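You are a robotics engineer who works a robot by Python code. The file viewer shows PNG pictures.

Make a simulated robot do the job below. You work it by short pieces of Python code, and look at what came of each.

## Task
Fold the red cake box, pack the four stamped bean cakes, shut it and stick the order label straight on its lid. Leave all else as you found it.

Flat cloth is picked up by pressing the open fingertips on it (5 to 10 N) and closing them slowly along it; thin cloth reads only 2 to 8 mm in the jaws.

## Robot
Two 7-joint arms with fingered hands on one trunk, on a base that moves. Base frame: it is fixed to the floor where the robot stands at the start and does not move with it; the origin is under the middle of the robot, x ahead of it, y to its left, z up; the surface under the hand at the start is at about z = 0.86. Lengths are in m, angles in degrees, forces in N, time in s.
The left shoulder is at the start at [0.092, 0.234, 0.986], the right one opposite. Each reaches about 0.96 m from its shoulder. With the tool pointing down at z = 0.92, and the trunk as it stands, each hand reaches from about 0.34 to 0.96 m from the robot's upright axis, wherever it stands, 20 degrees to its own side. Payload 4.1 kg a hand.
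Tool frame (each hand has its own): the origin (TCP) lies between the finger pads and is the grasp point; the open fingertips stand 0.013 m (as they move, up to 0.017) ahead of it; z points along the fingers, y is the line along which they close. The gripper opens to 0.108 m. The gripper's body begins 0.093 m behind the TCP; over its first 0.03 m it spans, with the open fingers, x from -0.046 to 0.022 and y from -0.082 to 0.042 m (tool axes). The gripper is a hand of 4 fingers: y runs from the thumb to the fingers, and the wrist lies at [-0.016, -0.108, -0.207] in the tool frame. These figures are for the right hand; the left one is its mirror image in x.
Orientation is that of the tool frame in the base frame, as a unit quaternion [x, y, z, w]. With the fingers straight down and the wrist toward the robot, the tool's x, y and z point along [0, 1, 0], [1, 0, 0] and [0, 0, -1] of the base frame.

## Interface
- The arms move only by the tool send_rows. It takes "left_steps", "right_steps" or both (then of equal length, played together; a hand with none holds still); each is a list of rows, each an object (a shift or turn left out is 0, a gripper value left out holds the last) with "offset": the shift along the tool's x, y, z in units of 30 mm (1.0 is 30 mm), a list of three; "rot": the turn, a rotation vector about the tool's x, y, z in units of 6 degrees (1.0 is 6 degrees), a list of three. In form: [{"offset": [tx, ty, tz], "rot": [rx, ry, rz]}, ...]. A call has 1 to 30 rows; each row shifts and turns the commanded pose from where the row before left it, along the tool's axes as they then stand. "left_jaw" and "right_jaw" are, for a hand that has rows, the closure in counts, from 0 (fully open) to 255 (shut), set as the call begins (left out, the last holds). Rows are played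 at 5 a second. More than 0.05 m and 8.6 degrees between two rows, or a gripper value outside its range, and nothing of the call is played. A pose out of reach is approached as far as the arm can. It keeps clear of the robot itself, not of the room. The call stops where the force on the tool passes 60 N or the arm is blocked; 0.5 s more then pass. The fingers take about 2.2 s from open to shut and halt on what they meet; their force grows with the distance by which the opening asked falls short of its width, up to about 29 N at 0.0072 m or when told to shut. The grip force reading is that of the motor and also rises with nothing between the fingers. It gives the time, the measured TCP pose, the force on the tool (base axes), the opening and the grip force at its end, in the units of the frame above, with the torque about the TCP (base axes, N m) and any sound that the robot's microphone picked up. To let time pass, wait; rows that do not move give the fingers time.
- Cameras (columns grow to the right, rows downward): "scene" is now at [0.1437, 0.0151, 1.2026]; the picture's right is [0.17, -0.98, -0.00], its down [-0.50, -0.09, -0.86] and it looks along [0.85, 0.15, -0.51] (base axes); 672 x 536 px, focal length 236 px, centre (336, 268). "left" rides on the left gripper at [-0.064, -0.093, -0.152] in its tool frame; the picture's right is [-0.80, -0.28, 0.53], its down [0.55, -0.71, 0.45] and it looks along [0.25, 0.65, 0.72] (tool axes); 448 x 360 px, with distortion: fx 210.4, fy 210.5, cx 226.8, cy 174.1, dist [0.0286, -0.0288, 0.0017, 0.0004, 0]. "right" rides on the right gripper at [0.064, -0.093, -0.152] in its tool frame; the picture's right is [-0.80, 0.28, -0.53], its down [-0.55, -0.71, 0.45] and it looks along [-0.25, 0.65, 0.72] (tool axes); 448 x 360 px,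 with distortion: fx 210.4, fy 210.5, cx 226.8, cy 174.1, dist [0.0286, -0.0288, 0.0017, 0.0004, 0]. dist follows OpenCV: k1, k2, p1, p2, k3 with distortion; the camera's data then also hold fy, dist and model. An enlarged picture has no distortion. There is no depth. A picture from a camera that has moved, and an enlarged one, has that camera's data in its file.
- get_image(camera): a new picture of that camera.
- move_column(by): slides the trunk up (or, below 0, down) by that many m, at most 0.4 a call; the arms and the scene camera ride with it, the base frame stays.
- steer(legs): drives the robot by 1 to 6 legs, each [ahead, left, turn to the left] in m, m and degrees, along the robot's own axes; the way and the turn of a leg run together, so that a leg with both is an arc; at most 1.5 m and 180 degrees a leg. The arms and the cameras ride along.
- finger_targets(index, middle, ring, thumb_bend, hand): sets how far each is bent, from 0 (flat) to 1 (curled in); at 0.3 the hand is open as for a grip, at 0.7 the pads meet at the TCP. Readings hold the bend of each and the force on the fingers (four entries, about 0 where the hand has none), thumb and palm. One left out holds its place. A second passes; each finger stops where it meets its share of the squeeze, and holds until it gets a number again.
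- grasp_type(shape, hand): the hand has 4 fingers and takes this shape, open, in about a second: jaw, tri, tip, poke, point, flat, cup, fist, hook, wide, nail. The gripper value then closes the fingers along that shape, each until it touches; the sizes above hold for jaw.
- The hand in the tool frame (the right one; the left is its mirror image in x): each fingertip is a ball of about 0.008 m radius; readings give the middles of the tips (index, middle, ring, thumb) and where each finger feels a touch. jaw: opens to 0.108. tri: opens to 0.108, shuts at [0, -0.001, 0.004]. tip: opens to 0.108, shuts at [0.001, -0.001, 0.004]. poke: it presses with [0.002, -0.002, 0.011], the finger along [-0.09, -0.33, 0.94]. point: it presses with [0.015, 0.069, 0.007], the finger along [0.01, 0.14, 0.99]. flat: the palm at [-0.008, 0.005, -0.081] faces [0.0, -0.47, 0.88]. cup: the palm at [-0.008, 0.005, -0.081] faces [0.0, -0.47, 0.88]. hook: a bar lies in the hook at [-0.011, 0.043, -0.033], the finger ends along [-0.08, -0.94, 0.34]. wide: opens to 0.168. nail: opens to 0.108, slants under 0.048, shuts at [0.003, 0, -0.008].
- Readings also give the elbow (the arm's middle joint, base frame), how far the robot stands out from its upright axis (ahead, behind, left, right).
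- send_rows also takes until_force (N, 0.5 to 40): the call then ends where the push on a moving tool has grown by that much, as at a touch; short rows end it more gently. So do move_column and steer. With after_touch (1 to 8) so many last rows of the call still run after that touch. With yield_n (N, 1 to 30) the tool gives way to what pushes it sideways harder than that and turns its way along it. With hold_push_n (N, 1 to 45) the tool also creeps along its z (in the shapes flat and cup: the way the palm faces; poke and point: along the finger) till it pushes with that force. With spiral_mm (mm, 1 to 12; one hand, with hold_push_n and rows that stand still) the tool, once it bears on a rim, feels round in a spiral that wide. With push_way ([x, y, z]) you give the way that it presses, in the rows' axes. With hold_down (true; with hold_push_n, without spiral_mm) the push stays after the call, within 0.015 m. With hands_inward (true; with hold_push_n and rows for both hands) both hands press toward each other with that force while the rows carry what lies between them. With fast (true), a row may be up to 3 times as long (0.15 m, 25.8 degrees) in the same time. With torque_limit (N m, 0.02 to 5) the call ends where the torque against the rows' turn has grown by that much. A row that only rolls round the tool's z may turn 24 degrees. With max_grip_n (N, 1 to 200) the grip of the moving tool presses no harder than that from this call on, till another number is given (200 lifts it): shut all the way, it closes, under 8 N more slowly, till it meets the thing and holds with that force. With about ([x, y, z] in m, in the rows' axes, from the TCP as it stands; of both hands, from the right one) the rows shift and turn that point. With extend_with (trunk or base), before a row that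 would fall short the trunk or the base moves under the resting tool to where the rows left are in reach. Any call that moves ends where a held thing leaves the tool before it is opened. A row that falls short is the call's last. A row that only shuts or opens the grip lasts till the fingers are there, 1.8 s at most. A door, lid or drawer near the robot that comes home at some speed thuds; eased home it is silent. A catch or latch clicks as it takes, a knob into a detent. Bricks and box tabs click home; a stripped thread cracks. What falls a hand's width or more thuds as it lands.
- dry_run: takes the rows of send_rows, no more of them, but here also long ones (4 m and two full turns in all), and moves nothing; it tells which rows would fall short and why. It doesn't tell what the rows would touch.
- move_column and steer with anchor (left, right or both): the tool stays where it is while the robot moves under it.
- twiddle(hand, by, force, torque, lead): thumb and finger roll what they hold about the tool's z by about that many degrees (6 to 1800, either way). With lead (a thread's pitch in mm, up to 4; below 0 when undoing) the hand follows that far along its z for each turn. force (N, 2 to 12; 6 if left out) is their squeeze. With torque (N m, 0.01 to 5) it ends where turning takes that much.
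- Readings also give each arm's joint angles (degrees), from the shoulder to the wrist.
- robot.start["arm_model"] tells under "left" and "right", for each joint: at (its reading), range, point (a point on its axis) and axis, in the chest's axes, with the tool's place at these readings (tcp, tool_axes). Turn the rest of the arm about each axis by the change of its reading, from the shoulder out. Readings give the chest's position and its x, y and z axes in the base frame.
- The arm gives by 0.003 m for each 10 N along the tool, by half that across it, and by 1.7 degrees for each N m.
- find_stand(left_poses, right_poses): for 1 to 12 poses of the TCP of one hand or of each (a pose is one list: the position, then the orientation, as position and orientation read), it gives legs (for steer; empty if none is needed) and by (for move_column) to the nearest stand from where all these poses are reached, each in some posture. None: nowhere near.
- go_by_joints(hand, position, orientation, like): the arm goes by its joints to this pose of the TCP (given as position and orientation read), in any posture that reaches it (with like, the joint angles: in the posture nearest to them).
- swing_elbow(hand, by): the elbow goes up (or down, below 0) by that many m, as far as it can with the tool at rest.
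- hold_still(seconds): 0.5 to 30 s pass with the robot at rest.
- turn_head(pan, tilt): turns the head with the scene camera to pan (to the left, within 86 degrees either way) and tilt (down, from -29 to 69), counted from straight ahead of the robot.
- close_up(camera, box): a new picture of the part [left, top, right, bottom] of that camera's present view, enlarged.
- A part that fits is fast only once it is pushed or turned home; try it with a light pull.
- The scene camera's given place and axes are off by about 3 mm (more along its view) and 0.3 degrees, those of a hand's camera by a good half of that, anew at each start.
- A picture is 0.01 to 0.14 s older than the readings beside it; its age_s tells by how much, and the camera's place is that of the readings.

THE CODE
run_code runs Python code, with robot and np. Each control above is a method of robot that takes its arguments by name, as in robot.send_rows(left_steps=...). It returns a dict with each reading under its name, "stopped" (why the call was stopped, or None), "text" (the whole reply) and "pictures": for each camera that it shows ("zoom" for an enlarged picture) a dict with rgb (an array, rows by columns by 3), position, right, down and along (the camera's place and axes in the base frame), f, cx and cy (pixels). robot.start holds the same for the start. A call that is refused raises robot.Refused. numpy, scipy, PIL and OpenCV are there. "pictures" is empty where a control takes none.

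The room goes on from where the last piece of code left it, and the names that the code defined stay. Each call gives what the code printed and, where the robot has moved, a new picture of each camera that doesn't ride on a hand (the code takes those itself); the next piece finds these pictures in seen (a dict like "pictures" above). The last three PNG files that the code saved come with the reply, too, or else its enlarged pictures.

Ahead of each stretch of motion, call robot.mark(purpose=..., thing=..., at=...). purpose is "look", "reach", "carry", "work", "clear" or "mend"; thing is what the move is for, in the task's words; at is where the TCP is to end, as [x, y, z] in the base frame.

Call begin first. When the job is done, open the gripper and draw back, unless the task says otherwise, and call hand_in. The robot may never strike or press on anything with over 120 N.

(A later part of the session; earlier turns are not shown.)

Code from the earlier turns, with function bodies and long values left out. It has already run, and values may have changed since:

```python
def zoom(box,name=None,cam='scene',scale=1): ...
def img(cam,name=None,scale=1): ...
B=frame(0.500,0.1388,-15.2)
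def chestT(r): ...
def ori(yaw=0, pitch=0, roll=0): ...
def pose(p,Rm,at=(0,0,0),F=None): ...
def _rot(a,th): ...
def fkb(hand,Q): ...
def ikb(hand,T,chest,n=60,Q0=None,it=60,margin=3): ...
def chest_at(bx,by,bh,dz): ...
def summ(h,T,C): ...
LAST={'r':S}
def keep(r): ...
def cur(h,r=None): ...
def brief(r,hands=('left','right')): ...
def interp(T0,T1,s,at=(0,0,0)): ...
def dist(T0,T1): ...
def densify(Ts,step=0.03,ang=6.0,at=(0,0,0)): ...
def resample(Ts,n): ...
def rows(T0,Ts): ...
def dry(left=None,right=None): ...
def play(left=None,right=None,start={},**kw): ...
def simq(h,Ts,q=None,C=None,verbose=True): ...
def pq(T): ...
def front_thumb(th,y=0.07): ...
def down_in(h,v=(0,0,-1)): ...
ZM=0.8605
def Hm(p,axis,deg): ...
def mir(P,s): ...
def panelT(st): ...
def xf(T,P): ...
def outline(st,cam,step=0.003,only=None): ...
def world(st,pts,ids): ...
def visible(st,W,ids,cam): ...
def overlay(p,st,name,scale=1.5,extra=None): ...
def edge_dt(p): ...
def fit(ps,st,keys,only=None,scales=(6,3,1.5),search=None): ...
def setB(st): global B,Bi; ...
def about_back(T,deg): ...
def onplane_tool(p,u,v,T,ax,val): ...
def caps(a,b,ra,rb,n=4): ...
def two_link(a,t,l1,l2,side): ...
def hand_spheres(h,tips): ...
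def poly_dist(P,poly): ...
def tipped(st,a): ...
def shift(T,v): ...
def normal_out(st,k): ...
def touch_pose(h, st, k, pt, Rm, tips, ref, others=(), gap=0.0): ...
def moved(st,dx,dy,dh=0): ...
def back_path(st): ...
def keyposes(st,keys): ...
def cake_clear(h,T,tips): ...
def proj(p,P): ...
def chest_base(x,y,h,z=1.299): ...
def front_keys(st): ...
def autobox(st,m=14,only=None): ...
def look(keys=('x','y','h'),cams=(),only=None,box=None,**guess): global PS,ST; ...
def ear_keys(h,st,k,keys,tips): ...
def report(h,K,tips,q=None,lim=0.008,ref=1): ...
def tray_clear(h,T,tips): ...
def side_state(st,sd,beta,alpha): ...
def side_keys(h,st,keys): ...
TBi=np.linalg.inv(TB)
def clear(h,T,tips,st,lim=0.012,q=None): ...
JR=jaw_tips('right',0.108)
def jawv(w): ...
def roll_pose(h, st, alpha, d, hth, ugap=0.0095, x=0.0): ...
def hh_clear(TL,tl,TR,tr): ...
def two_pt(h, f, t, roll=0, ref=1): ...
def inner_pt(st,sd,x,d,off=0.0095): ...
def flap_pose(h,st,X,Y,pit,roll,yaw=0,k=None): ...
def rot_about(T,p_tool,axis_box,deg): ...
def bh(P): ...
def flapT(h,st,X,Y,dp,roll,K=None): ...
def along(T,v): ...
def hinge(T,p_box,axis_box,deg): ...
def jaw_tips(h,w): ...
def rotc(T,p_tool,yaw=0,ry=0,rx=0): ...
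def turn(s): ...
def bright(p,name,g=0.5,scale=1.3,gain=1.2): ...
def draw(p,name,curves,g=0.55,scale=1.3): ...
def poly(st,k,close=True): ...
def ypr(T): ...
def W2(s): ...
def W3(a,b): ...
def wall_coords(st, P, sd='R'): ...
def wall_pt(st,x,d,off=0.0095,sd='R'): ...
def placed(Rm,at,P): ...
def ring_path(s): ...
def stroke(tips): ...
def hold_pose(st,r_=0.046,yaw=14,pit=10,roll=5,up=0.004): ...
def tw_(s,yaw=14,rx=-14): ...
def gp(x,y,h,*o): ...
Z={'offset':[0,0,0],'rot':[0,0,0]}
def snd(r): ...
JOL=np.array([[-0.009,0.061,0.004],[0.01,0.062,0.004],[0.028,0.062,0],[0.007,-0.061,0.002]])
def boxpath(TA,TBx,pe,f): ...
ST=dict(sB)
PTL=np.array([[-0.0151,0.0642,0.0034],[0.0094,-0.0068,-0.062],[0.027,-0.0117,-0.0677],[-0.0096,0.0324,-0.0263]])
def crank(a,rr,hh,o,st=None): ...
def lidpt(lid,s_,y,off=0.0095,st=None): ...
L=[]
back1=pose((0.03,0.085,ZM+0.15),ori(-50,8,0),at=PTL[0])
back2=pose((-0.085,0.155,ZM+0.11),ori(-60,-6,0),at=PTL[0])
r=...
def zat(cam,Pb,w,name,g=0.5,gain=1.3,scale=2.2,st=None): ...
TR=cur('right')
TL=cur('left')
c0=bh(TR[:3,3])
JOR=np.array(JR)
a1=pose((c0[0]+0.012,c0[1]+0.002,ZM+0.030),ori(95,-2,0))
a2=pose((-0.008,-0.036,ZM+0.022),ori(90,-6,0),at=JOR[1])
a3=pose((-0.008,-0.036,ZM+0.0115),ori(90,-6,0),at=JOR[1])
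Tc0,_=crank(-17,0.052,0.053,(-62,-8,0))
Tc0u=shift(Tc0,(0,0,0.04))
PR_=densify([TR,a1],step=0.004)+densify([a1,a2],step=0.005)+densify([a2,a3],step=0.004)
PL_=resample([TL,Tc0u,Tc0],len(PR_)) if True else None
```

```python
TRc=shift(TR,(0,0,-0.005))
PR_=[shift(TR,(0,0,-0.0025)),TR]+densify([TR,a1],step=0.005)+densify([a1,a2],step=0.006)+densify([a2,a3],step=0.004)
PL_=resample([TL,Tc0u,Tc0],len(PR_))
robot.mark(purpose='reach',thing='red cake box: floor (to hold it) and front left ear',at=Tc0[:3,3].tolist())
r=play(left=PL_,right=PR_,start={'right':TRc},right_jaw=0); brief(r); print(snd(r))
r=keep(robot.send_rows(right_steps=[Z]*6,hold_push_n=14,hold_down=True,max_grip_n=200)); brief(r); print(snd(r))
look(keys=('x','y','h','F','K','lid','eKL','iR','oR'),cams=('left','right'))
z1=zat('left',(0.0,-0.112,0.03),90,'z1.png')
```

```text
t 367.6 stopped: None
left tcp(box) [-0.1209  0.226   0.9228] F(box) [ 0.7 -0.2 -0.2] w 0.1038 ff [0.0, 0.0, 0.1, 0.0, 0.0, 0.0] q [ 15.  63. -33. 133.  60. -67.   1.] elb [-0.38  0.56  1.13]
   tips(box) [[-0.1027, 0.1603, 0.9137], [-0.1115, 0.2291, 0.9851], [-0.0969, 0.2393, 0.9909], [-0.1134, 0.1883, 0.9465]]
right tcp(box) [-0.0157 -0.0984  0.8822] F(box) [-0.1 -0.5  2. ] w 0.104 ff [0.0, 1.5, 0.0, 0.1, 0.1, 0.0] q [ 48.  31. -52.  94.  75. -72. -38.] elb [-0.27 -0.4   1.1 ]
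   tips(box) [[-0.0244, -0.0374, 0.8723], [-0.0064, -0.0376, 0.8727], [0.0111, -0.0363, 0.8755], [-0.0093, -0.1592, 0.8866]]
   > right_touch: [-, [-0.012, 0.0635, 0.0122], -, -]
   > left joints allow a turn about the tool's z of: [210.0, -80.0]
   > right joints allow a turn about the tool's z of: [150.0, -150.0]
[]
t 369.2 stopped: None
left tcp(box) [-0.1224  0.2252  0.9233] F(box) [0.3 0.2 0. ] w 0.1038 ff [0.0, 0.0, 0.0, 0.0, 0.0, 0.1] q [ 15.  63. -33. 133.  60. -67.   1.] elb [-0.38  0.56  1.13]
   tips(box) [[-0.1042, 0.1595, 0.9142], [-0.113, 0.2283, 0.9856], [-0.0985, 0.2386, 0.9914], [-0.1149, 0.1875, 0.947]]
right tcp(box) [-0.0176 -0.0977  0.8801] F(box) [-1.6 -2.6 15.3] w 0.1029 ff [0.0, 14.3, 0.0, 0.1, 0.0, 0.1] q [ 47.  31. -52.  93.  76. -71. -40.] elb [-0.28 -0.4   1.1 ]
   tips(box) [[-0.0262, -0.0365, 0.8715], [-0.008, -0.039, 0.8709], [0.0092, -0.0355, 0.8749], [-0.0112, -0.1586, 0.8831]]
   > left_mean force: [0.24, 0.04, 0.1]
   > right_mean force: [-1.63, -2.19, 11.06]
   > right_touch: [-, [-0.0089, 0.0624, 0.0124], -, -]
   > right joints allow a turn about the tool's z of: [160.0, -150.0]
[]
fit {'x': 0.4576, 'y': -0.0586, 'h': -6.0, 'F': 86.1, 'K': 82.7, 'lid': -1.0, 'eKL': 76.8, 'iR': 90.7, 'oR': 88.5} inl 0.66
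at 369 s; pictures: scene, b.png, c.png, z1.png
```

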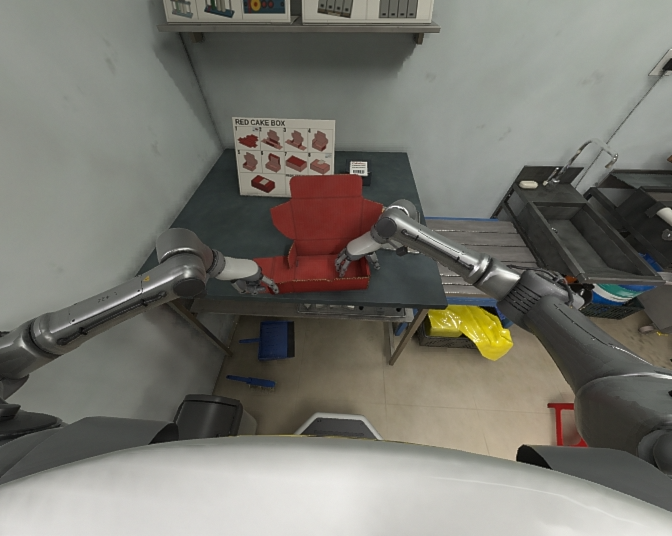

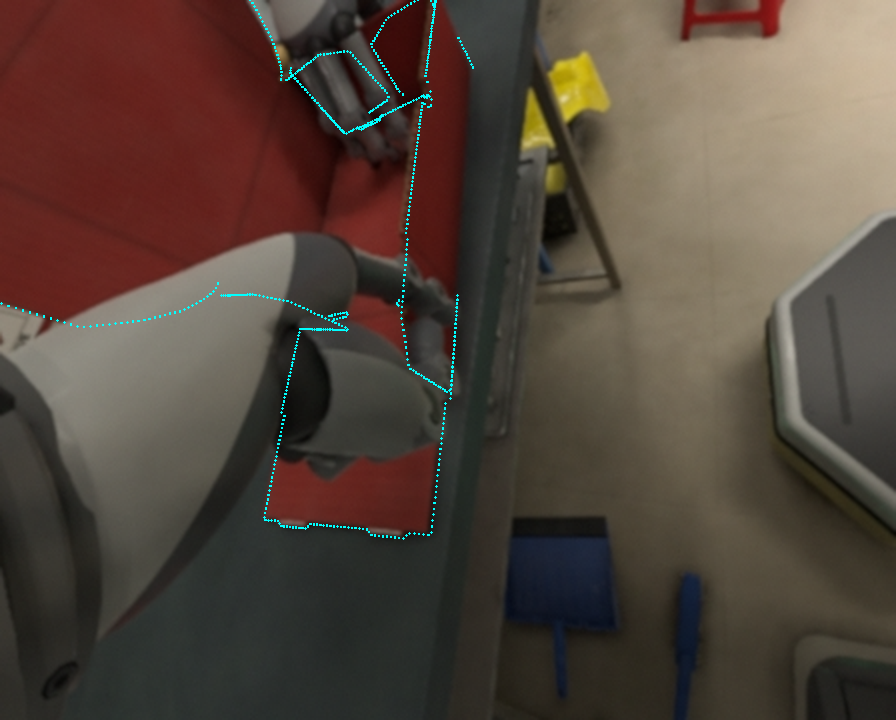

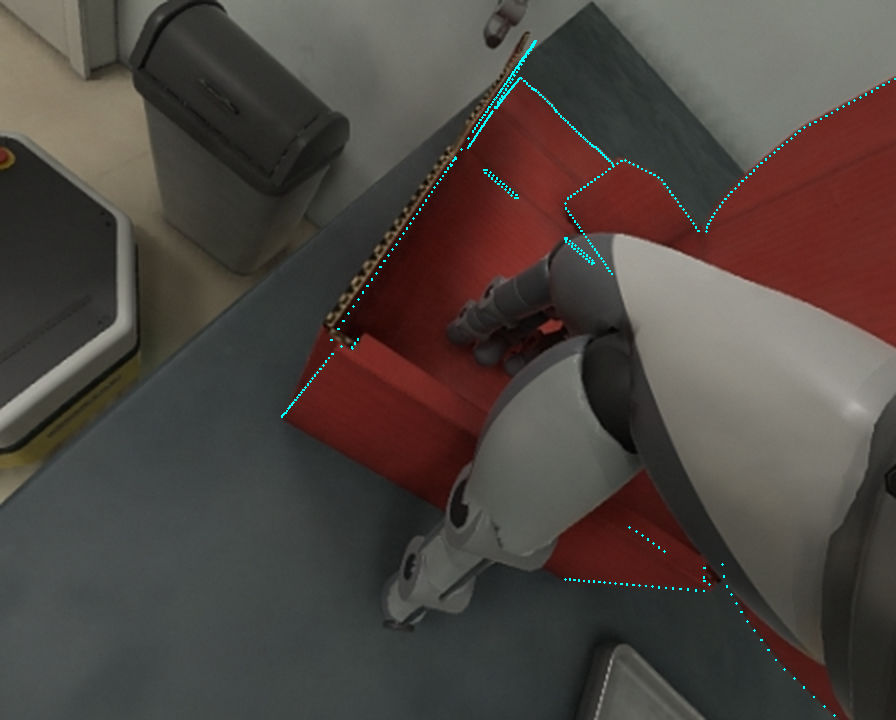

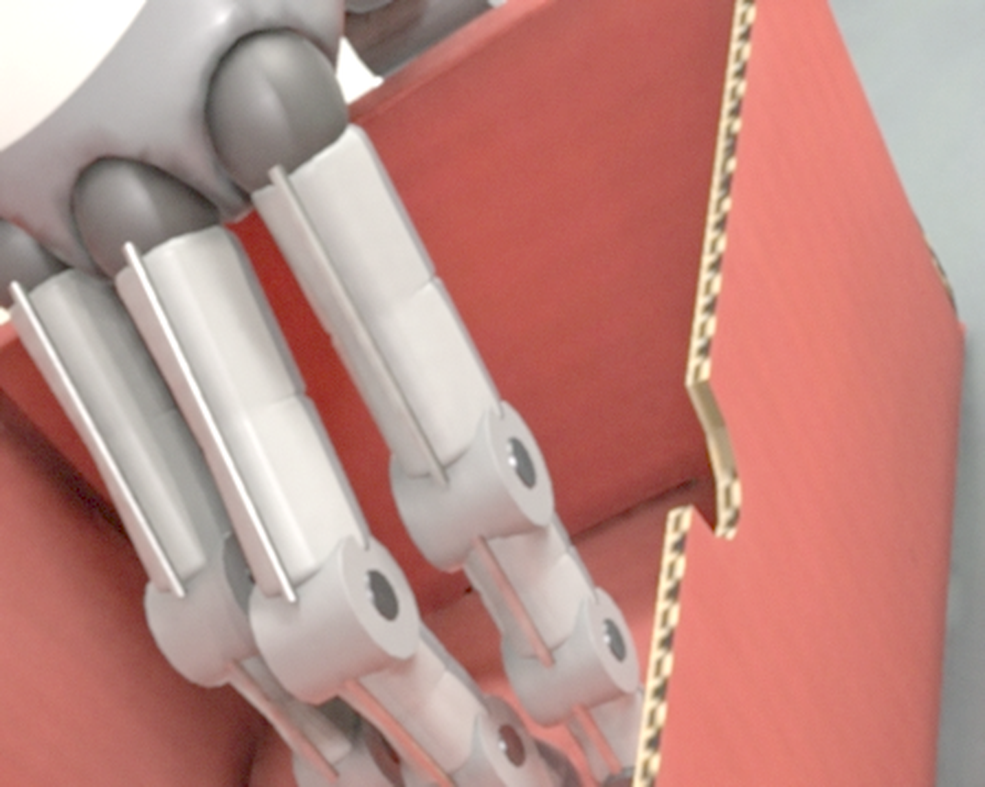

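```python
ST.update(oR=90,iR=92)
def oyaw(a): return (np.interp(a,[0,60,150],[-64,-66,-58]),-8,0)
PE=[crank(a,0.052,0.053,oyaw(a))[0] for a in np.arange(-7,153.1,10)]
up=shift(crank(140,0.052,0.053,oyaw(150))[0],(0,0,0.012))
for a in (60,100,153):
    T,s=crank(a,0.052,0.053,oyaw(a)); print(a,clear('left',T,PTL,s,0.01),hh_clear(T,PTL,cur('right'),JOR))
robot.mark(purpose='work',thing='red cake box: fold the front left ear in',at=PE[-1][:3,3].tolist())
r=play(left=PE+[PE[-1]]); brief(r); print(snd(r))
look(keys=('x','y','h','F','K','lid','eKL','eFL'),cams=('right',),eFL=150)
```

```text
60 [(0, 'eFL', 'index tip'), (1, 'eFL', 'index')] (0.163, 'index tip', 'middle')
100 [(0, 'eFL', 'index tip'), (1, 'eFL', 'index')] (0.128, 'index tip', 'middle')
153 [(0, 'eFL', 'index'), (0, 'eFL', 'index tip')] (0.092, 'index tip', 'middle')
t 373.0 stopped: None
left tcp(box) [-0.0681  0.1345  0.9281] F(box) [0.8 0.6 1. ] w 0.0 ff [0.7, 0.1, 0.1, 0.0, 0.0, 0.0] q [ 28.  49. -42. 126.  51. -74.  11.] elb [-0.3   0.48  1.09]
   tips(box) [[-0.0445, 0.0681, 0.9184], [-0.0594, 0.1377, 0.9905], [-0.0456, 0.1488, 0.9965], [-0.0582, 0.0971, 0.9516]]
right tcp(box) [-0.0141 -0.097   0.8799] F(box) [ 1.4 -1.2 13.5] w 0.1042 ff [0.1, 13.9, 0.1, 0.0, 0.1, 0.0] q [ 47.  31. -52.  94.  76. -71. -40.] elb [-0.28 -0.4   1.09]
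   tips(box) [[-0.0224, -0.0357, 0.8716], [-0.004, -0.0347, 0.8714], [0.013, -0.0348, 0.8753], [-0.0079, -0.1579, 0.8826]]
   > left_touch: [[-0.0225, 0.0681, -0.0006], -, -, -]
   > right_touch: [-, [-0.0088, 0.0652, 0.0123], -, -]
   > left joints allow a turn about the tool's z of: [210.0, -70.0]
[]
fit {'x': 0.4597, 'y': -0.0575, 'h': -7.3, 'F': 86.2, 'K': 83.4, 'lid': -2.1, 'eKL': 87.4, 'eFL': 155.8} inl 0.62
at 373 s; pictures: scene, a.png, b.png
```

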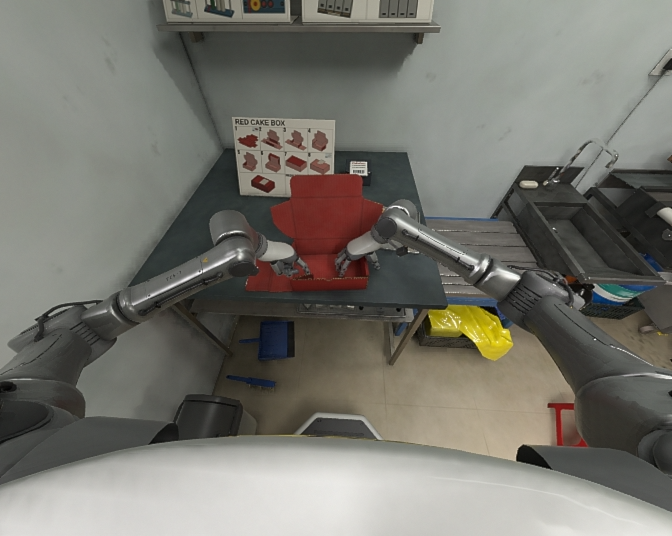

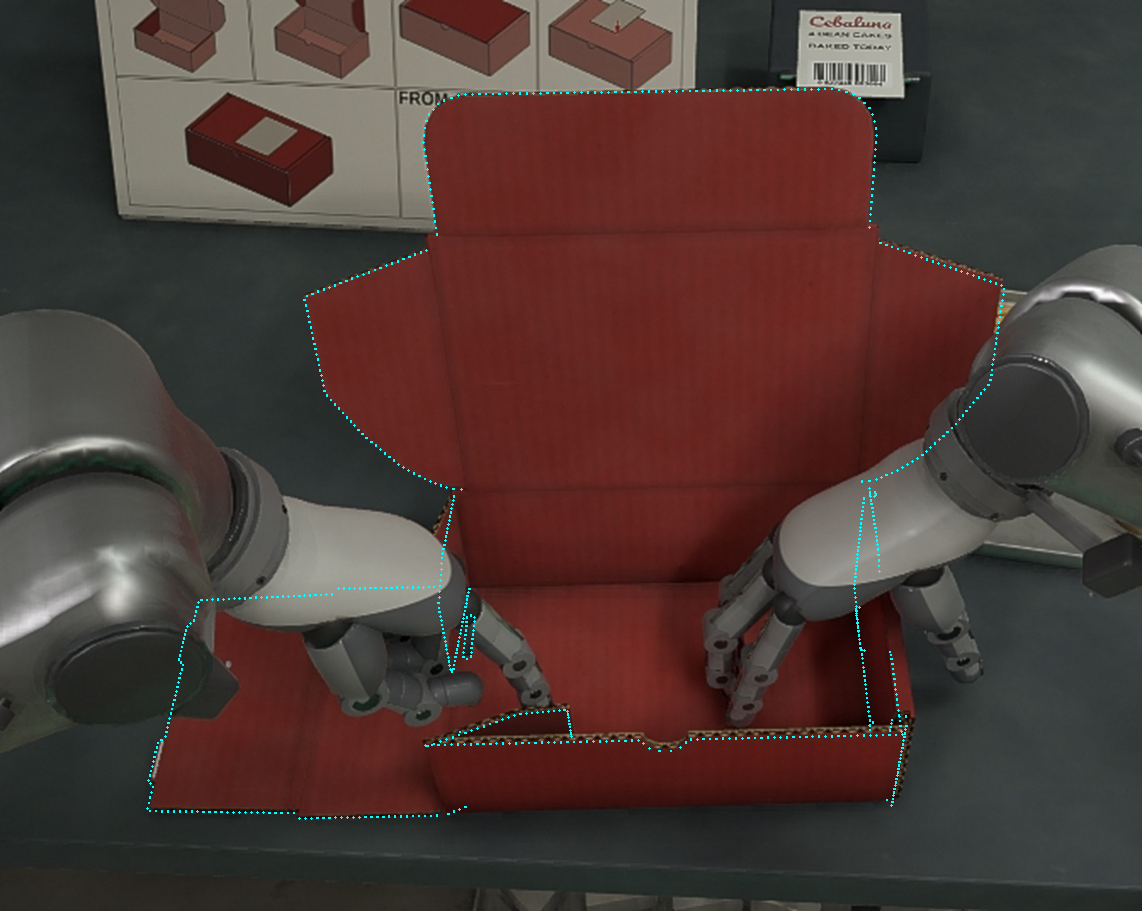

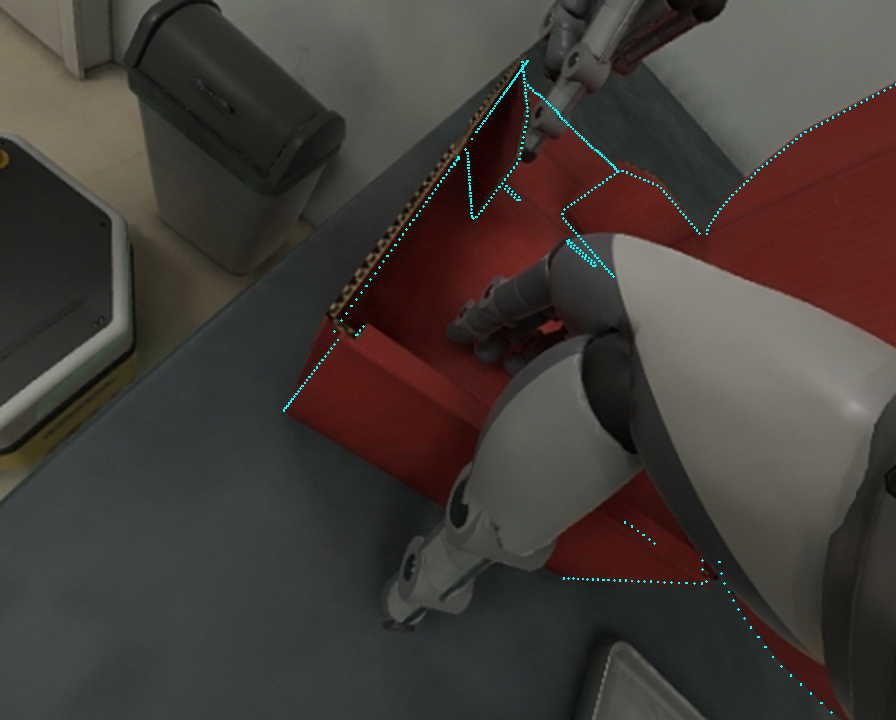

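```python
ST.update(eKL=77,eFL=79,K=84.5,lid=-3,h=-7.0)
setB(ST)
sP={**ST}; v=B[:3,:3]@np.array([-0.036,0,0]); sP['x']+=v[0]; sP['y']+=v[1]
def overhang(s):
    Tn=panelT(s); return [round(0.004-xf(TBi,xf(Tn['floor'],np.array(p)))[0],4) for p in ([-0.072,0.27,0],[-0.073,0.243,0],[-0.077,0.118,0],[-0.077,-0.118,0])]
print(overhang(ST),overhang(sP))
setB(sP)
WJ=0.06; tj=jaw_tips('left',WJ)
keys=[(0,0,0.045,-0.066,12,56,WJ,1),(8,5,0.045,-0.064,14,56,WJ,1),(16,9,0.045,-0.060,18,56,WJ,1),(27,15,0.044,-0.050,30,55,WJ,1),(38,17,0.042,-0.038,48,54,WJ,1),(52,18,0.042,-0.028,66,54,WJ,1),(68,18,0.044,-0.02,80,54,WJ,1),(80,19,0.046,-0.02,88,53,WJ,1),(89,25,0.048,-0.02,90,52,WJ,1)]
KL=side_keys('left',sP,keys)
q=[0,25,-30,110,20,20,0]
C=chestT(LAST['r'])
for a,T,info,s in KL:
    if a[0]>=70: s={**s,'eFL':a[0],'eKL':a[0]}
    Q,el=ikb('left',T,C,Q0=[q]); q=Q[0] if len(Q) else q
    print(a,info,bh(xf(T,tj[1])).round(3),bh(xf(T,tj[3])).round(3),Q.round().tolist(),np.round(el,2).tolist(),clear('left',T,tj,s,0.01,q=q))
setB(ST)
```

```text
[np.float64(-0.0146), np.float64(-0.0159), np.float64(-0.0226), np.float64(-0.0428)] [np.float64(0.0212), np.float64(0.0199), np.float64(0.0132), np.float64(-0.0069)]
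(0, 0, 0.06) (21, ('iL', 'middle')) [-0.066  0.244 -0.03 ] [-0.11   0.246 -0.092] [[-27.0, 14.0, -16.0, 104.0, 19.0, 18.0, -11.0]] [[-0.16, 0.34, 0.96]] [(0, 'iL', 'middle'), (1, 'iL', 'ring'), (4, 'table', 'middle tip'), (5, 'table', 'ring tip'), (7, 'table', 'index tip'), (8, 'iL', 'index'), (9, 'table', 'middle')]
(8, 5, 0.06) (22, ('iL', 'middle')) [-0.064  0.249 -0.009] [-0.108  0.253 -0.071] [[-27.0, 17.0, -15.0, 107.0, 19.0, 16.0, -9.0]] [[-0.16, 0.36, 0.96]] [(0, 'iL', 'middle'), (2, 'table', 'middle tip'), (3, 'table', 'ring tip'), (4, 'iL', 'ring'), (6, 'iL', 'index'), (6, 'table', 'index tip'), (7, 'table', 'middle')]
(16, 9, 0.06) (25, ('iL', 'middle')) [-0.06   0.251  0.01 ] [-0.104  0.258 -0.052] [[-26.0, 22.0, -16.0, 110.0, 20.0, 15.0, -6.0]] [[-0.15, 0.39, 0.97]] [(0, 'iL', 'middle'), (5, 'iL', 'index'), (6, 'table', 'middle tip'), (7, 'table', 'ring tip'), (8, 'table', 'index tip')]
(27, 15, 0.06) (21, ('iL', 'index')) [-0.05   0.242  0.044] [-0.092  0.259 -0.017] [[-22.0, 38.0, -22.0, 112.0, 23.0, 16.0, 3.0]] [[-0.1, 0.48, 1.01]] [(0, 'iL', 'index'), (1, 'iL', 'middle')]
(38, 17, 0.06) (13, ('iL', 'index')) [-0.038  0.223  0.072] [-0.074  0.253  0.011] [[-9.0, 59.0, -37.0, 109.0, 25.0, 27.0, 14.0]] [[0.01, 0.55, 1.09]] [(0, 'iL', 'index'), (3, 'iL', 'index tip'), (5, 'iL', 'middle')]
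(52, 18, 0.06) (7, ('iL', 'index tip')) [-0.028  0.197  0.098] [-0.053  0.236  0.037] [[11.0, 68.0, -57.0, 100.0, 20.0, 43.0, 27.0]] [[0.11, 0.56, 1.14]] [(0, 'iL', 'index tip'), (2, 'iL', 'index'), (7, 'iL', 'middle tip'), (8, 'iL', 'middle')]
(68, 18, 0.06) (3, ('iL', 'index tip')) [-0.02   0.163  0.118] [-0.034  0.207  0.058] [[26.0, 67.0, -68.0, 92.0, 12.0, 53.0, 39.0]] [[0.18, 0.53, 1.16]] [(0, 'iL', 'index tip'), (3, 'iL', 'middle tip'), (5, 'iL', 'index'), (7, 'iL', 'middle'), (9, 'iL', 'ring tip')]
(80, 19, 0.06) (0, None) [-0.02   0.133  0.126] [-0.028  0.18   0.067] [[34.0, 65.0, -73.0, 88.0, 7.0, 58.0, 44.0]] [[0.21, 0.51, 1.16]] [(0, 'iL', 'index tip'), (0, 'iL', 'middle tip'), (4, 'iL', 'ring tip'), (6, 'iL', 'index'), (6, 'iL', 'middle')]
(89, 25, 0.06) (0, None) [-0.02   0.107  0.128] [-0.027  0.155  0.069] [[36.0, 63.0, -74.0, 88.0, 5.0, 56.0, 46.0]] [[0.22, 0.5, 1.16]] [(0, 'iL', 'index tip'), (0, 'iL', 'middle tip'), (4, 'iL', 'ring tip'), (7, 'iL', 'middle'), (8, 'iL', 'index')]
at 373 s; pictures: none, as the robot has not moved
```

```python
TL=cur('left'); TR=cur('right')
e1=shift(crank(140,0.052,0.053,oyaw(150))[0],(0,0,0.014))
e2=shift(crank(125,0.052,0.053,oyaw(150))[0],(0,0,0.05))
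setB(sP)
e3=pose((-0.09,0.22,ZM+0.105),ori(-52,8))
e4=pose((-0.175,0.27,ZM+0.045),ori(-32,34))
pre=pose((-0.105,0.245,ZM-0.028),ori(-12,56),at=JOL[1])
setB(ST)
PL_=densify([TL,e1,e2],step=0.012)+densify([e2,e3,e4],step=0.03,ang=7)
print(len(PL_)); simq('left',PL_+densify([e4,pre]))
for T,tp in ((e3,PTL),(interp(e3,e4,0.5),PTL),(e4,PTL),(e4,JOL),(interp(e4,pre,0.5),JOL),(pre,JOL)): print(clear('left',T,tp,sP,0.03))
n0=6; PR_=[TR]*n0+[shift(TR,(-0.043*f,0,0)) for f in np.linspace(0,1,9)[1:]]+[shift(TR,(-0.039,0,0))]
dry(left=(PL_+densify([e4,pre]))[:30])
```

```text
15
    [ 29.  50. -41. 124.  54. -74.  10.] [-0.31  0.48  1.09]
    [ 31.  52. -39. 125.  58. -75.   9.] [-0.3   0.48  1.11]
    [ 26.  56. -34. 130.  59. -71.   9.] [-0.33  0.51  1.12]
    [  2.  64. -22. 138.  54. -53.   7.] [-0.45  0.56  1.12]
    [-25.  52. -13. 140.  35. -32.   3.] [-0.61  0.53  1.08]
    [-37.  37. -13. 131.  30.  -9.  -7.] [-0.71  0.46  1.05]
    [-34.  22. -19. 112.  28.  16. -17.] [-0.71  0.37  0.99]
    [-31.  19. -20. 105.  28.  25. -19.] [-0.7   0.35  0.98]
[]
[]
[]
[]
[]
[]
every row is in reach
left fingertips at the last pose, as now bent (base frame): [[0.342, 0.18, 0.841], [0.261, 0.234, 0.812], [0.26, 0.253, 0.813], [0.302, 0.198, 0.827]]
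at 373 s; pictures: scene
```

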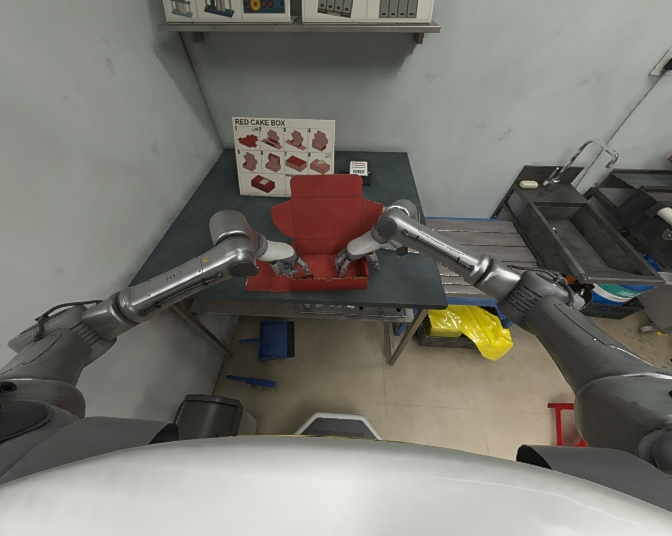

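```python
robot.mark(purpose='reach',thing='red cake box: underside of the left side panel',at=pre[:3,3].tolist())
r=play(left=PL_,right=PR_); brief(r); print(snd(r))
r=keep(robot.grasp_type(shape='jaw',hand='left')); print(r['left_fingertips'])
look(keys=('x','y','h'),cams=('left','right'),x=sP['x'],y=sP['y'],box=[230,160,410,320])
look(keys=('x','y','h','F','K','lid','eKL','eFL'),cams=('left','right'))
print(overhang(ST))
```

```text
t 376.5 stopped: None
left tcp(box) [-0.2123  0.2722  0.9052] F(box) [-0.7  0.1 -0.6] w 0.1039 ff [0.1, 0.0, 0.0, 0.1, 0.1, 0.0] q [-38.  44. -10. 137.  34. -14.  -5.] elb [-0.7   0.49  1.08]
   tips(box) [[-0.1722, 0.2303, 0.9421], [-0.2417, 0.3014, 0.9528], [-0.2371, 0.3193, 0.9559], [-0.2084, 0.2563, 0.9473]]
right tcp(box) [-0.0552 -0.0988  0.8805] F(box) [ 2.4  0.6 13.1] w 0.1042 ff [0.0, 13.6, 0.0, 0.1, 0.1, 0.0] q [ 43.  34. -52. 102.  72. -71. -34.] elb [-0.29 -0.43  1.09]
   tips(box) [[-0.0643, -0.0376, 0.8723], [-0.0479, -0.0378, 0.8717], [-0.0289, -0.0363, 0.8758], [-0.0484, -0.1596, 0.8832]]
   > right_touch: [-, [-0.0103, 0.0642, 0.0135], -, -]
   > left joints allow a turn about the tool's z of: [270.0, -50.0]
   > right joints allow a turn about the tool's z of: [150.0, -160.0]
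[]
[[-0.0087, 0.0615, 0.0045], [0.0094, 0.0536, 0.0053], [0.0274, 0.0532, 0.0022], [0.0065, -0.0524, 0.0035]]
fit {'x': 0.4202, 'y': -0.0532, 'h': -6.4} inl 0.77
fit {'x': 0.4203, 'y': -0.0533, 'h': -6.3, 'F': 85.5, 'K': 83.5, 'lid': -2.1, 'eKL': 75.5, 'eFL': 79.7} inl 0.80
[np.float64(0.0278), np.float64(0.0262), np.float64(0.018), np.float64(-0.0049)]
at 377 s; pictures: scene, a.png, b.png, c.png
```

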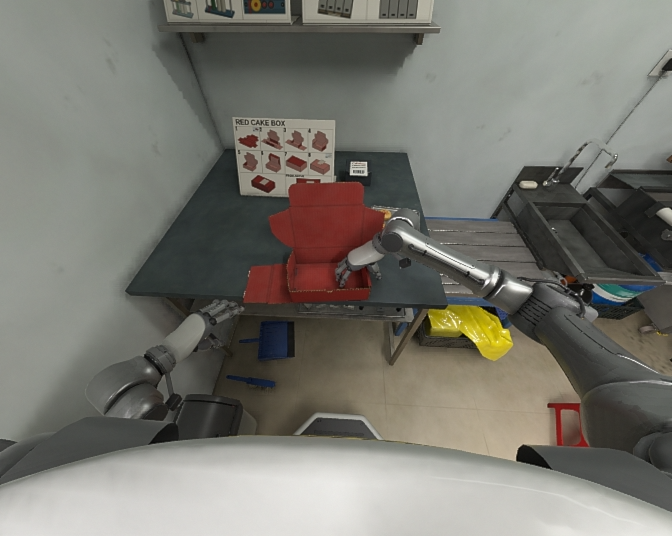

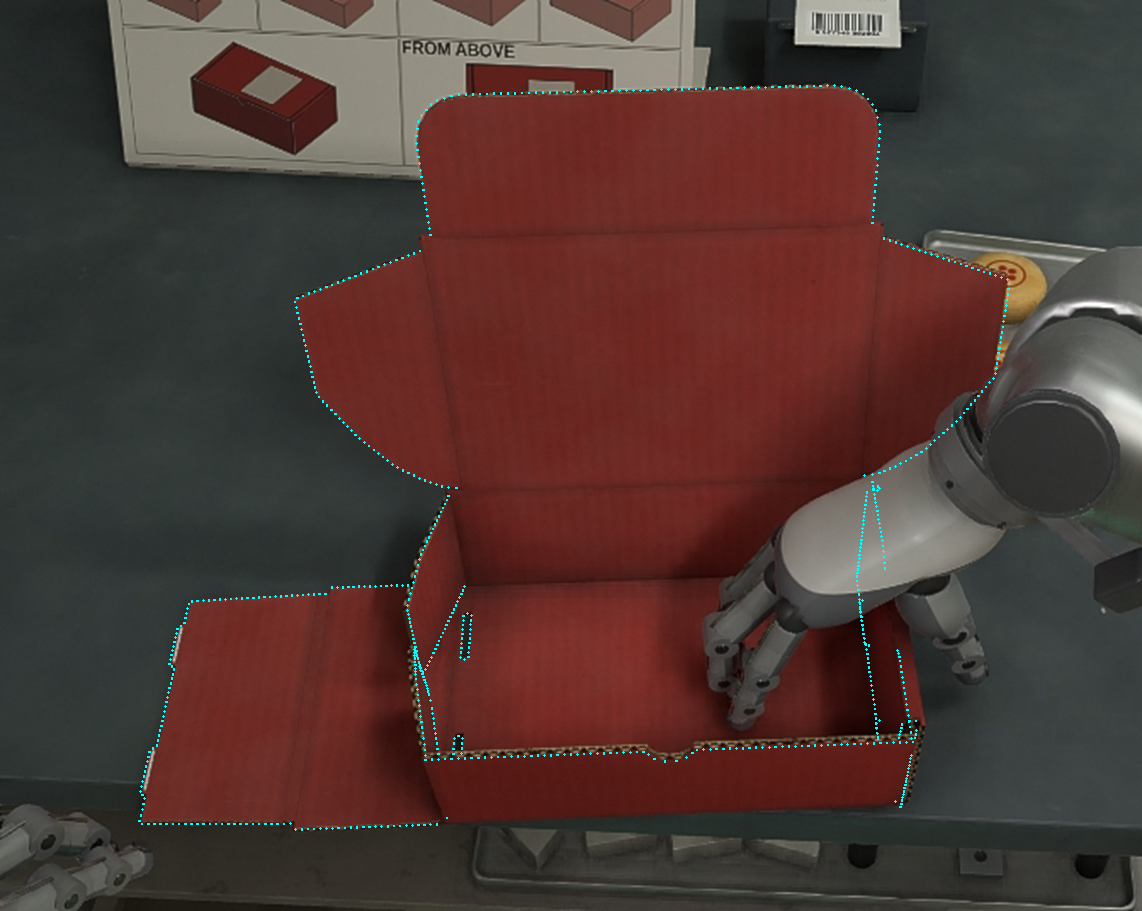

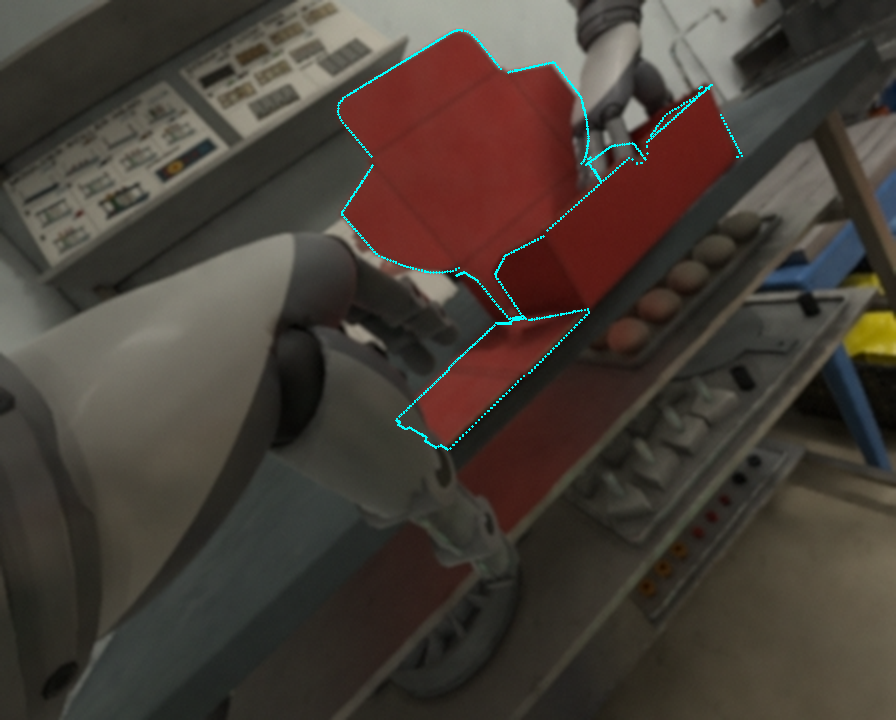

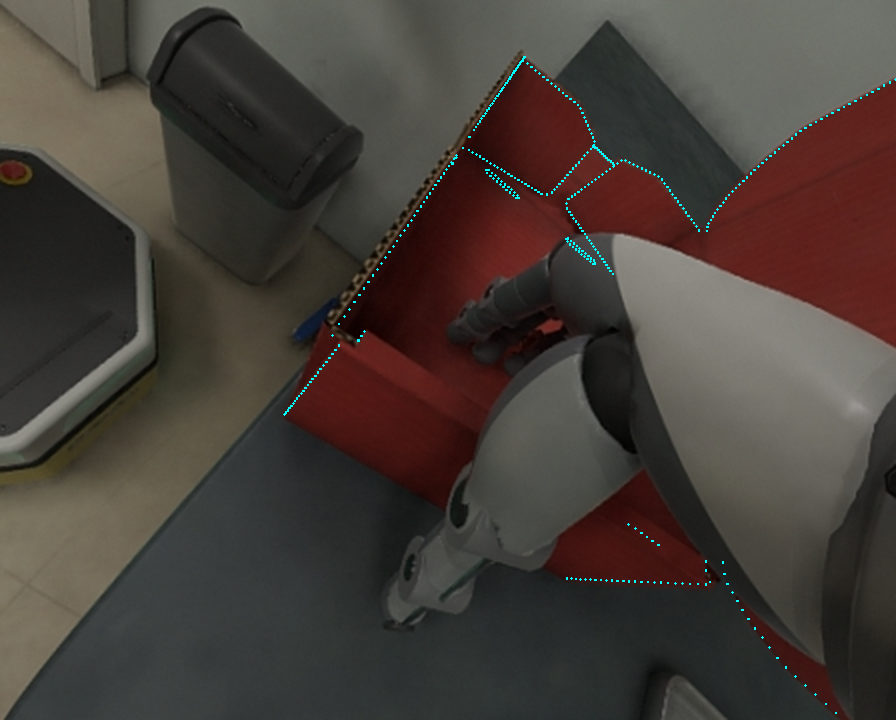

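```python
W1=0.108; W2=0.062
keys=[(0,0,0.045,-0.064,12,56,W1,1),(8,5,0.045,-0.063,13,56,W1,1),(16,9,0.045,-0.058,17,54,W1,1),(27,15,0.044,-0.050,27,51,W1,1),(38,17,0.044,-0.042,42,48,W1,1),
      (50,18,0.044,-0.036,60,48,0.085,1),(62,18,0.044,-0.033,75,50,W2,1),(72,18,0.046,-0.033,84,50,W2,1),(81,19,0.047,-0.033,89,50,W2,1),(89,24,0.048,-0.033,90,50,W2,1)]
KL=side_keys('left',ST,keys)
pre=pose((-0.100,0.245,ZM-0.028),ori(-12,56),at=JOL[1]); pre2=pose((-0.066,0.245,ZM-0.026),ori(-12,56),at=JOL[1])
q=LAST['r']['left_joint angles']; C=chestT(LAST['r'])
for a,T,info,s in [((0,0,W1),pre,0,ST),((0,0,W1),pre2,0,ST)]+KL:
    if a[0]>=70: s={**s,'eFL':max(a[0],80),'eKL':max(a[0],76)}
    tj=jaw_tips('left',a[2])
    Q,el=ikb('left',T,C,Q0=[q]); q=Q[0] if len(Q) else q
    print(a,info,bh(xf(T,tj[1])).round(3),bh(xf(T,tj[3])).round(3),Q.round().tolist(),np.round(el,2).tolist(),[c for c in clear('left',T,tj,s,0.012,q=q) if c[1]!='iL'])
print('shelf check thumb d,z', xf(TBi,xf(pre2,JOL[3])))
```

```text
(0, 0, 0.108) 0 [-0.1    0.245 -0.028] [-0.17   0.257 -0.129] [[-32.0, 18.0, -20.0, 105.0, 28.0, 25.0, -20.0]] [[-0.2, 0.37, 0.97]] []
(0, 0, 0.108) 0 [-0.066  0.245 -0.026] [-0.136  0.257 -0.127] [[-28.0, 17.0, -18.0, 104.0, 29.0, 22.0, -20.0]] [[-0.17, 0.36, 0.96]] [(10, 'table', 'middle tip'), (12, 'table', 'ring tip')]
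(0, 0, 0.108) (11, ('iL', 'middle')) [-0.064  0.244 -0.02 ] [-0.134  0.255 -0.121] [[-28.0, 16.0, -18.0, 105.0, 29.0, 20.0, -20.0]] [[-0.17, 0.36, 0.96]] [(8, 'table', 'middle tip'), (10, 'table', 'ring tip')]
(8, 5, 0.108) (10, ('iL', 'middle')) [-0.063  0.246  0.003] [-0.132  0.259 -0.098] [[-29.0, 17.0, -17.0, 109.0, 29.0, 17.0, -19.0]] [[-0.18, 0.36, 0.97]] [(8, 'table', 'middle tip'), (10, 'table', 'ring tip')]
(16, 9, 0.108) (13, ('iL', 'middle')) [-0.058  0.246  0.021] [-0.13   0.264 -0.077] [[-29.0, 21.0, -16.0, 113.0, 29.0, 11.0, -16.0]] [[-0.17, 0.39, 0.97]] []
(27, 15, 0.108) (12, ('iL', 'middle')) [-0.05   0.236  0.051] [-0.122  0.27  -0.044] [[-26.0, 34.0, -19.0, 118.0, 32.0, 7.0, -10.0]] [[-0.13, 0.46, 1.0]] []
(38, 17, 0.108) (11, ('iL', 'index tip')) [-0.042  0.223  0.075] [-0.106  0.277 -0.016] [[-17.0, 56.0, -30.0, 118.0, 37.0, 13.0, -1.0]] [[-0.04, 0.55, 1.08]] []
(50, 18, 0.085) (8, ('iL', 'index tip')) [-0.036  0.202  0.096] [-0.074  0.259  0.023] [[7.0, 74.0, -56.0, 112.0, 34.0, 31.0, 14.0]] [[0.09, 0.58, 1.17]] []
(62, 18, 0.062) (5, ('iL', 'index tip')) [-0.033  0.177  0.112] [-0.052  0.225  0.054] [[26.0, 74.0, -73.0, 102.0, 22.0, 45.0, 28.0]] [[0.16, 0.55, 1.19]] []
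(72, 18, 0.062) (2, ('iL', 'index tip')) [-0.033  0.153  0.123] [-0.045  0.204  0.064] [[34.0, 72.0, -79.0, 97.0, 15.0, 51.0, 36.0]] [[0.19, 0.53, 1.2]] []
(81, 19, 0.062) (0, None) [-0.033  0.131  0.128] [-0.04   0.182  0.069] [[39.0, 69.0, -82.0, 94.0, 12.0, 54.0, 39.0]] [[0.21, 0.52, 1.2]] []
(89, 24, 0.062) (0, None) [-0.033  0.108  0.128] [-0.039  0.159  0.07 ] [[40.0, 67.0, -82.0, 95.0, 11.0, 52.0, 40.0]] [[0.22, 0.51, 1.19]] []
shelf check thumb d,z [-0.0858  0.2464  0.7336]
at 377 s; pictures: none, as the robot has not moved
```

```python
TL=cur('left')
Ts=[k[1] for k in KL]
P1=densify([TL,pre],step=0.03,ang=7)+densify([pre,pre2],step=0.012)+densify([pre2]+Ts[1:5],step=0.012,ang=5,at=JOL[1])
P2=densify(Ts[4:],step=0.011,ang=5,at=JOL[1])
print(len(P1),len(P2)); dry(left=P1[:30])
robot.mark(purpose='work',thing='red cake box: raise the left side wall',at=Ts[-1][:3,3].tolist())
r=play(left=P1); brief(r)
look(keys=('x','y','h','oL'),cams=('left',),oL=38,sL=8.5,iL=8.5)
```

```text
20 17
every row is in reach
left fingertips at the last pose, as now bent (base frame): [[0.388, 0.16, 0.934], [0.4, 0.175, 0.929], [0.411, 0.19, 0.931], [0.349, 0.226, 0.851]]
t 382.0 stopped: None
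left tcp(box) [-0.0826  0.2442  0.8923] F(box) [ 0.4  1.2 -1.2] w 0.105 ff [1.5, 0.1, 0.0, 0.1, 0.0, 0.0] q [-18.  56. -29. 119.  39.  13.  -2.] elb [-0.52  0.55  1.08]
   tips(box) [[-0.055, 0.2085, 0.9346], [-0.043, 0.2206, 0.9352], [-0.0335, 0.2369, 0.938], [-0.108, 0.2761, 0.8453]]
right tcp(box) [-0.0158 -0.0974  0.8798] F(box) [-0.2 -1.1 13.6] w 0.104 ff [0.0, 14.0, 0.0, 0.0, 0.0, 0.0] q [ 44.  34. -52. 102.  73. -71. -35.] elb [-0.25 -0.42  1.08]
   tips(box) [[-0.0248, -0.0362, 0.8716], [-0.0063, -0.0374, 0.8711], [0.0107, -0.035, 0.875], [-0.0091, -0.1583, 0.8825]]
   > left_touch: [[-0.0123, 0.0677, 0.0089], -, -, -]
   > right_touch: [-, [-0.0089, 0.0638, 0.0126], -, -]
   > left joints allow a turn about the tool's z of: [230.0, -60.0]
fit {'x': 0.4215, 'y': -0.054, 'h': -6.1, 'oL': 38.4} inl 0.72
at 382 s; pictures: scene, a.png, b.png
```

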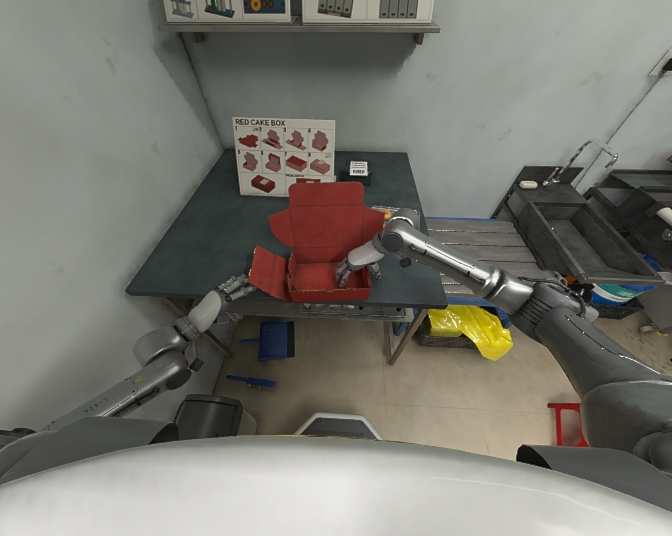

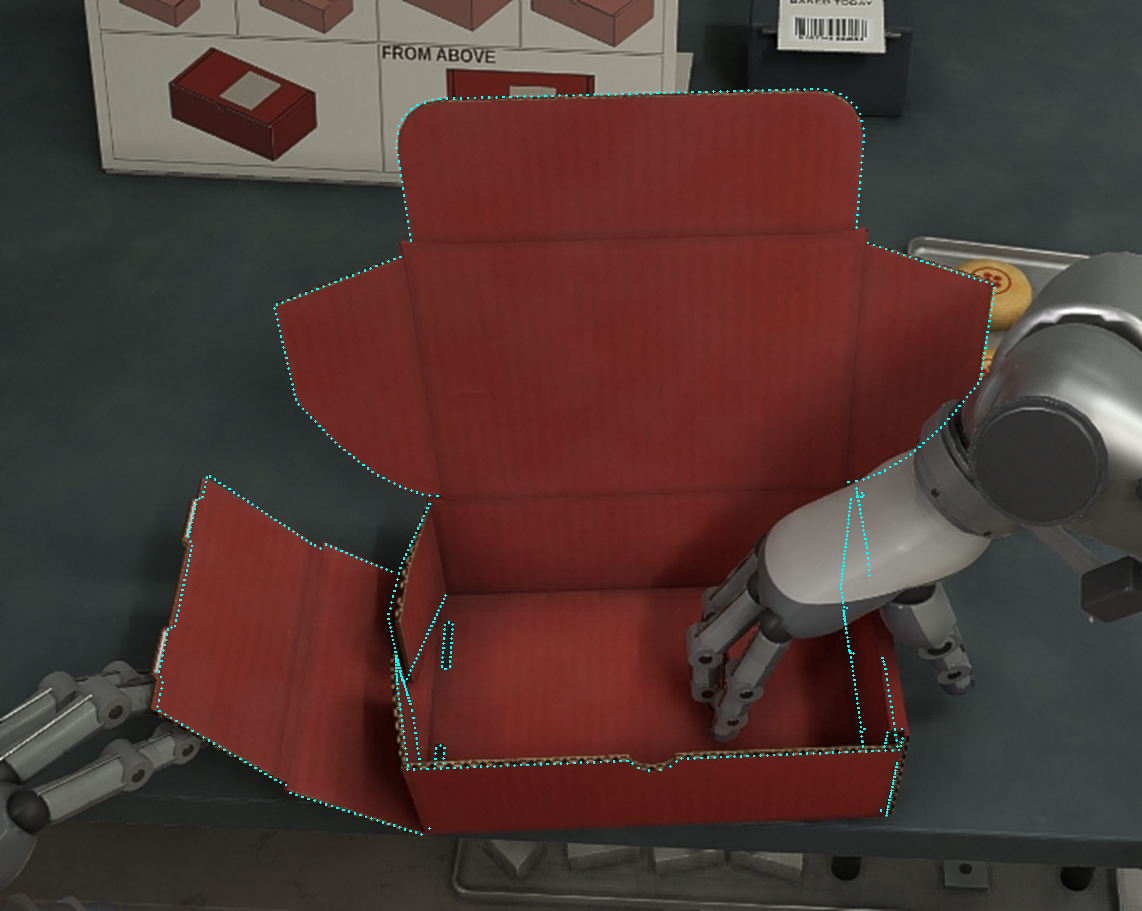

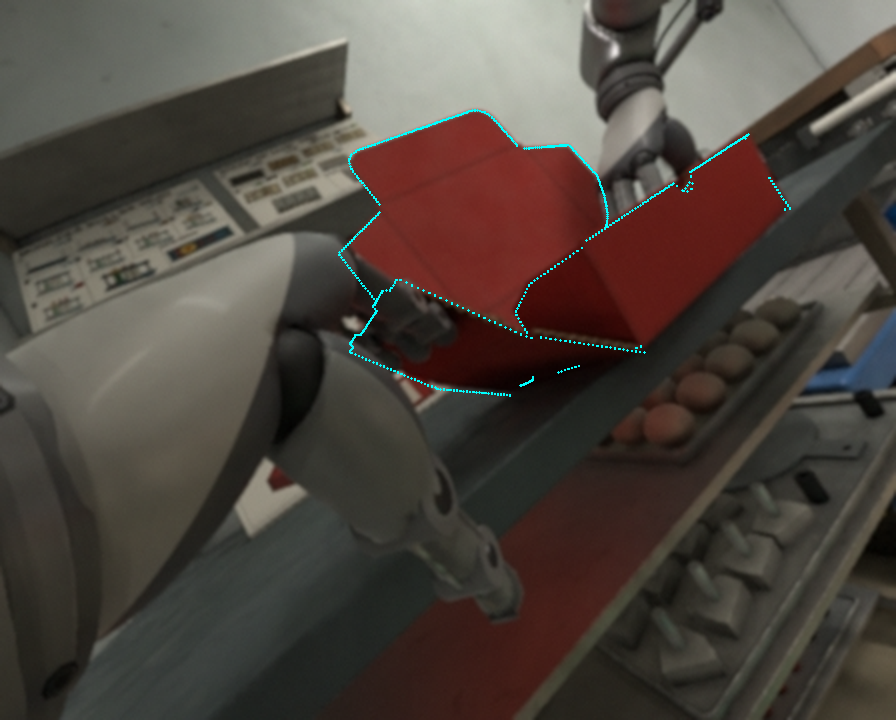

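```python
r=play(left=P2,left_jaw=jawv(W2),start={'left':Ts[4]}); brief(r); print(snd(r))
look(keys=('x','y','h','oL','iL','K','lid','dL'),cams=('left','right'),oL=88,sL=12,iL=13,eFL=89,eKL=89)
```

```text
t 385.9 stopped: None
left tcp(box) [-0.0435  0.1383  0.963 ] F(box) [ 0.1  1.8 -0.5] w 0.061 ff [1.3, 0.6, 0.0, 0.0, 0.0, 0.0] q [ 37.  67. -78.  95.   8.  51.  42.] elb [-0.27  0.54  1.18]
   tips(box) [[-0.0526, 0.1119, 0.9906], [-0.0334, 0.1103, 0.9898], [-0.0161, 0.1136, 0.9926], [-0.0391, 0.1605, 0.9311]]
right tcp(box) [-0.0172 -0.097   0.8798] F(box) [-1.8 -1.5 14.4] w 0.104 ff [0.0, 14.4, 0.1, 0.0, 0.0, 0.0] q [ 44.  34. -52. 102.  73. -71. -35.] elb [-0.26 -0.42  1.09]
   tips(box) [[-0.026, -0.0357, 0.8716], [-0.0075, -0.0349, 0.8707], [0.0095, -0.0347, 0.875], [-0.0107, -0.1579, 0.8825]]
   > left_touch: [[-0.0135, 0.0396, 0.0122], [0.0139, 0.0372, 0.0128], -, -]
   > right_touch: [-, [-0.0095, 0.0637, 0.0131], -, -]
   > left joints allow a turn about the tool's z of: [360.0, -200.0]
[]
fit {'x': 0.4202, 'y': -0.0529, 'h': -6.7, 'oL': 89.7, 'iL': 10.5, 'K': 83.4, 'lid': -2.1, 'dL': 3.2} inl 0.63
at 386 s; pictures: scene, a.png, b.png, c.png
```

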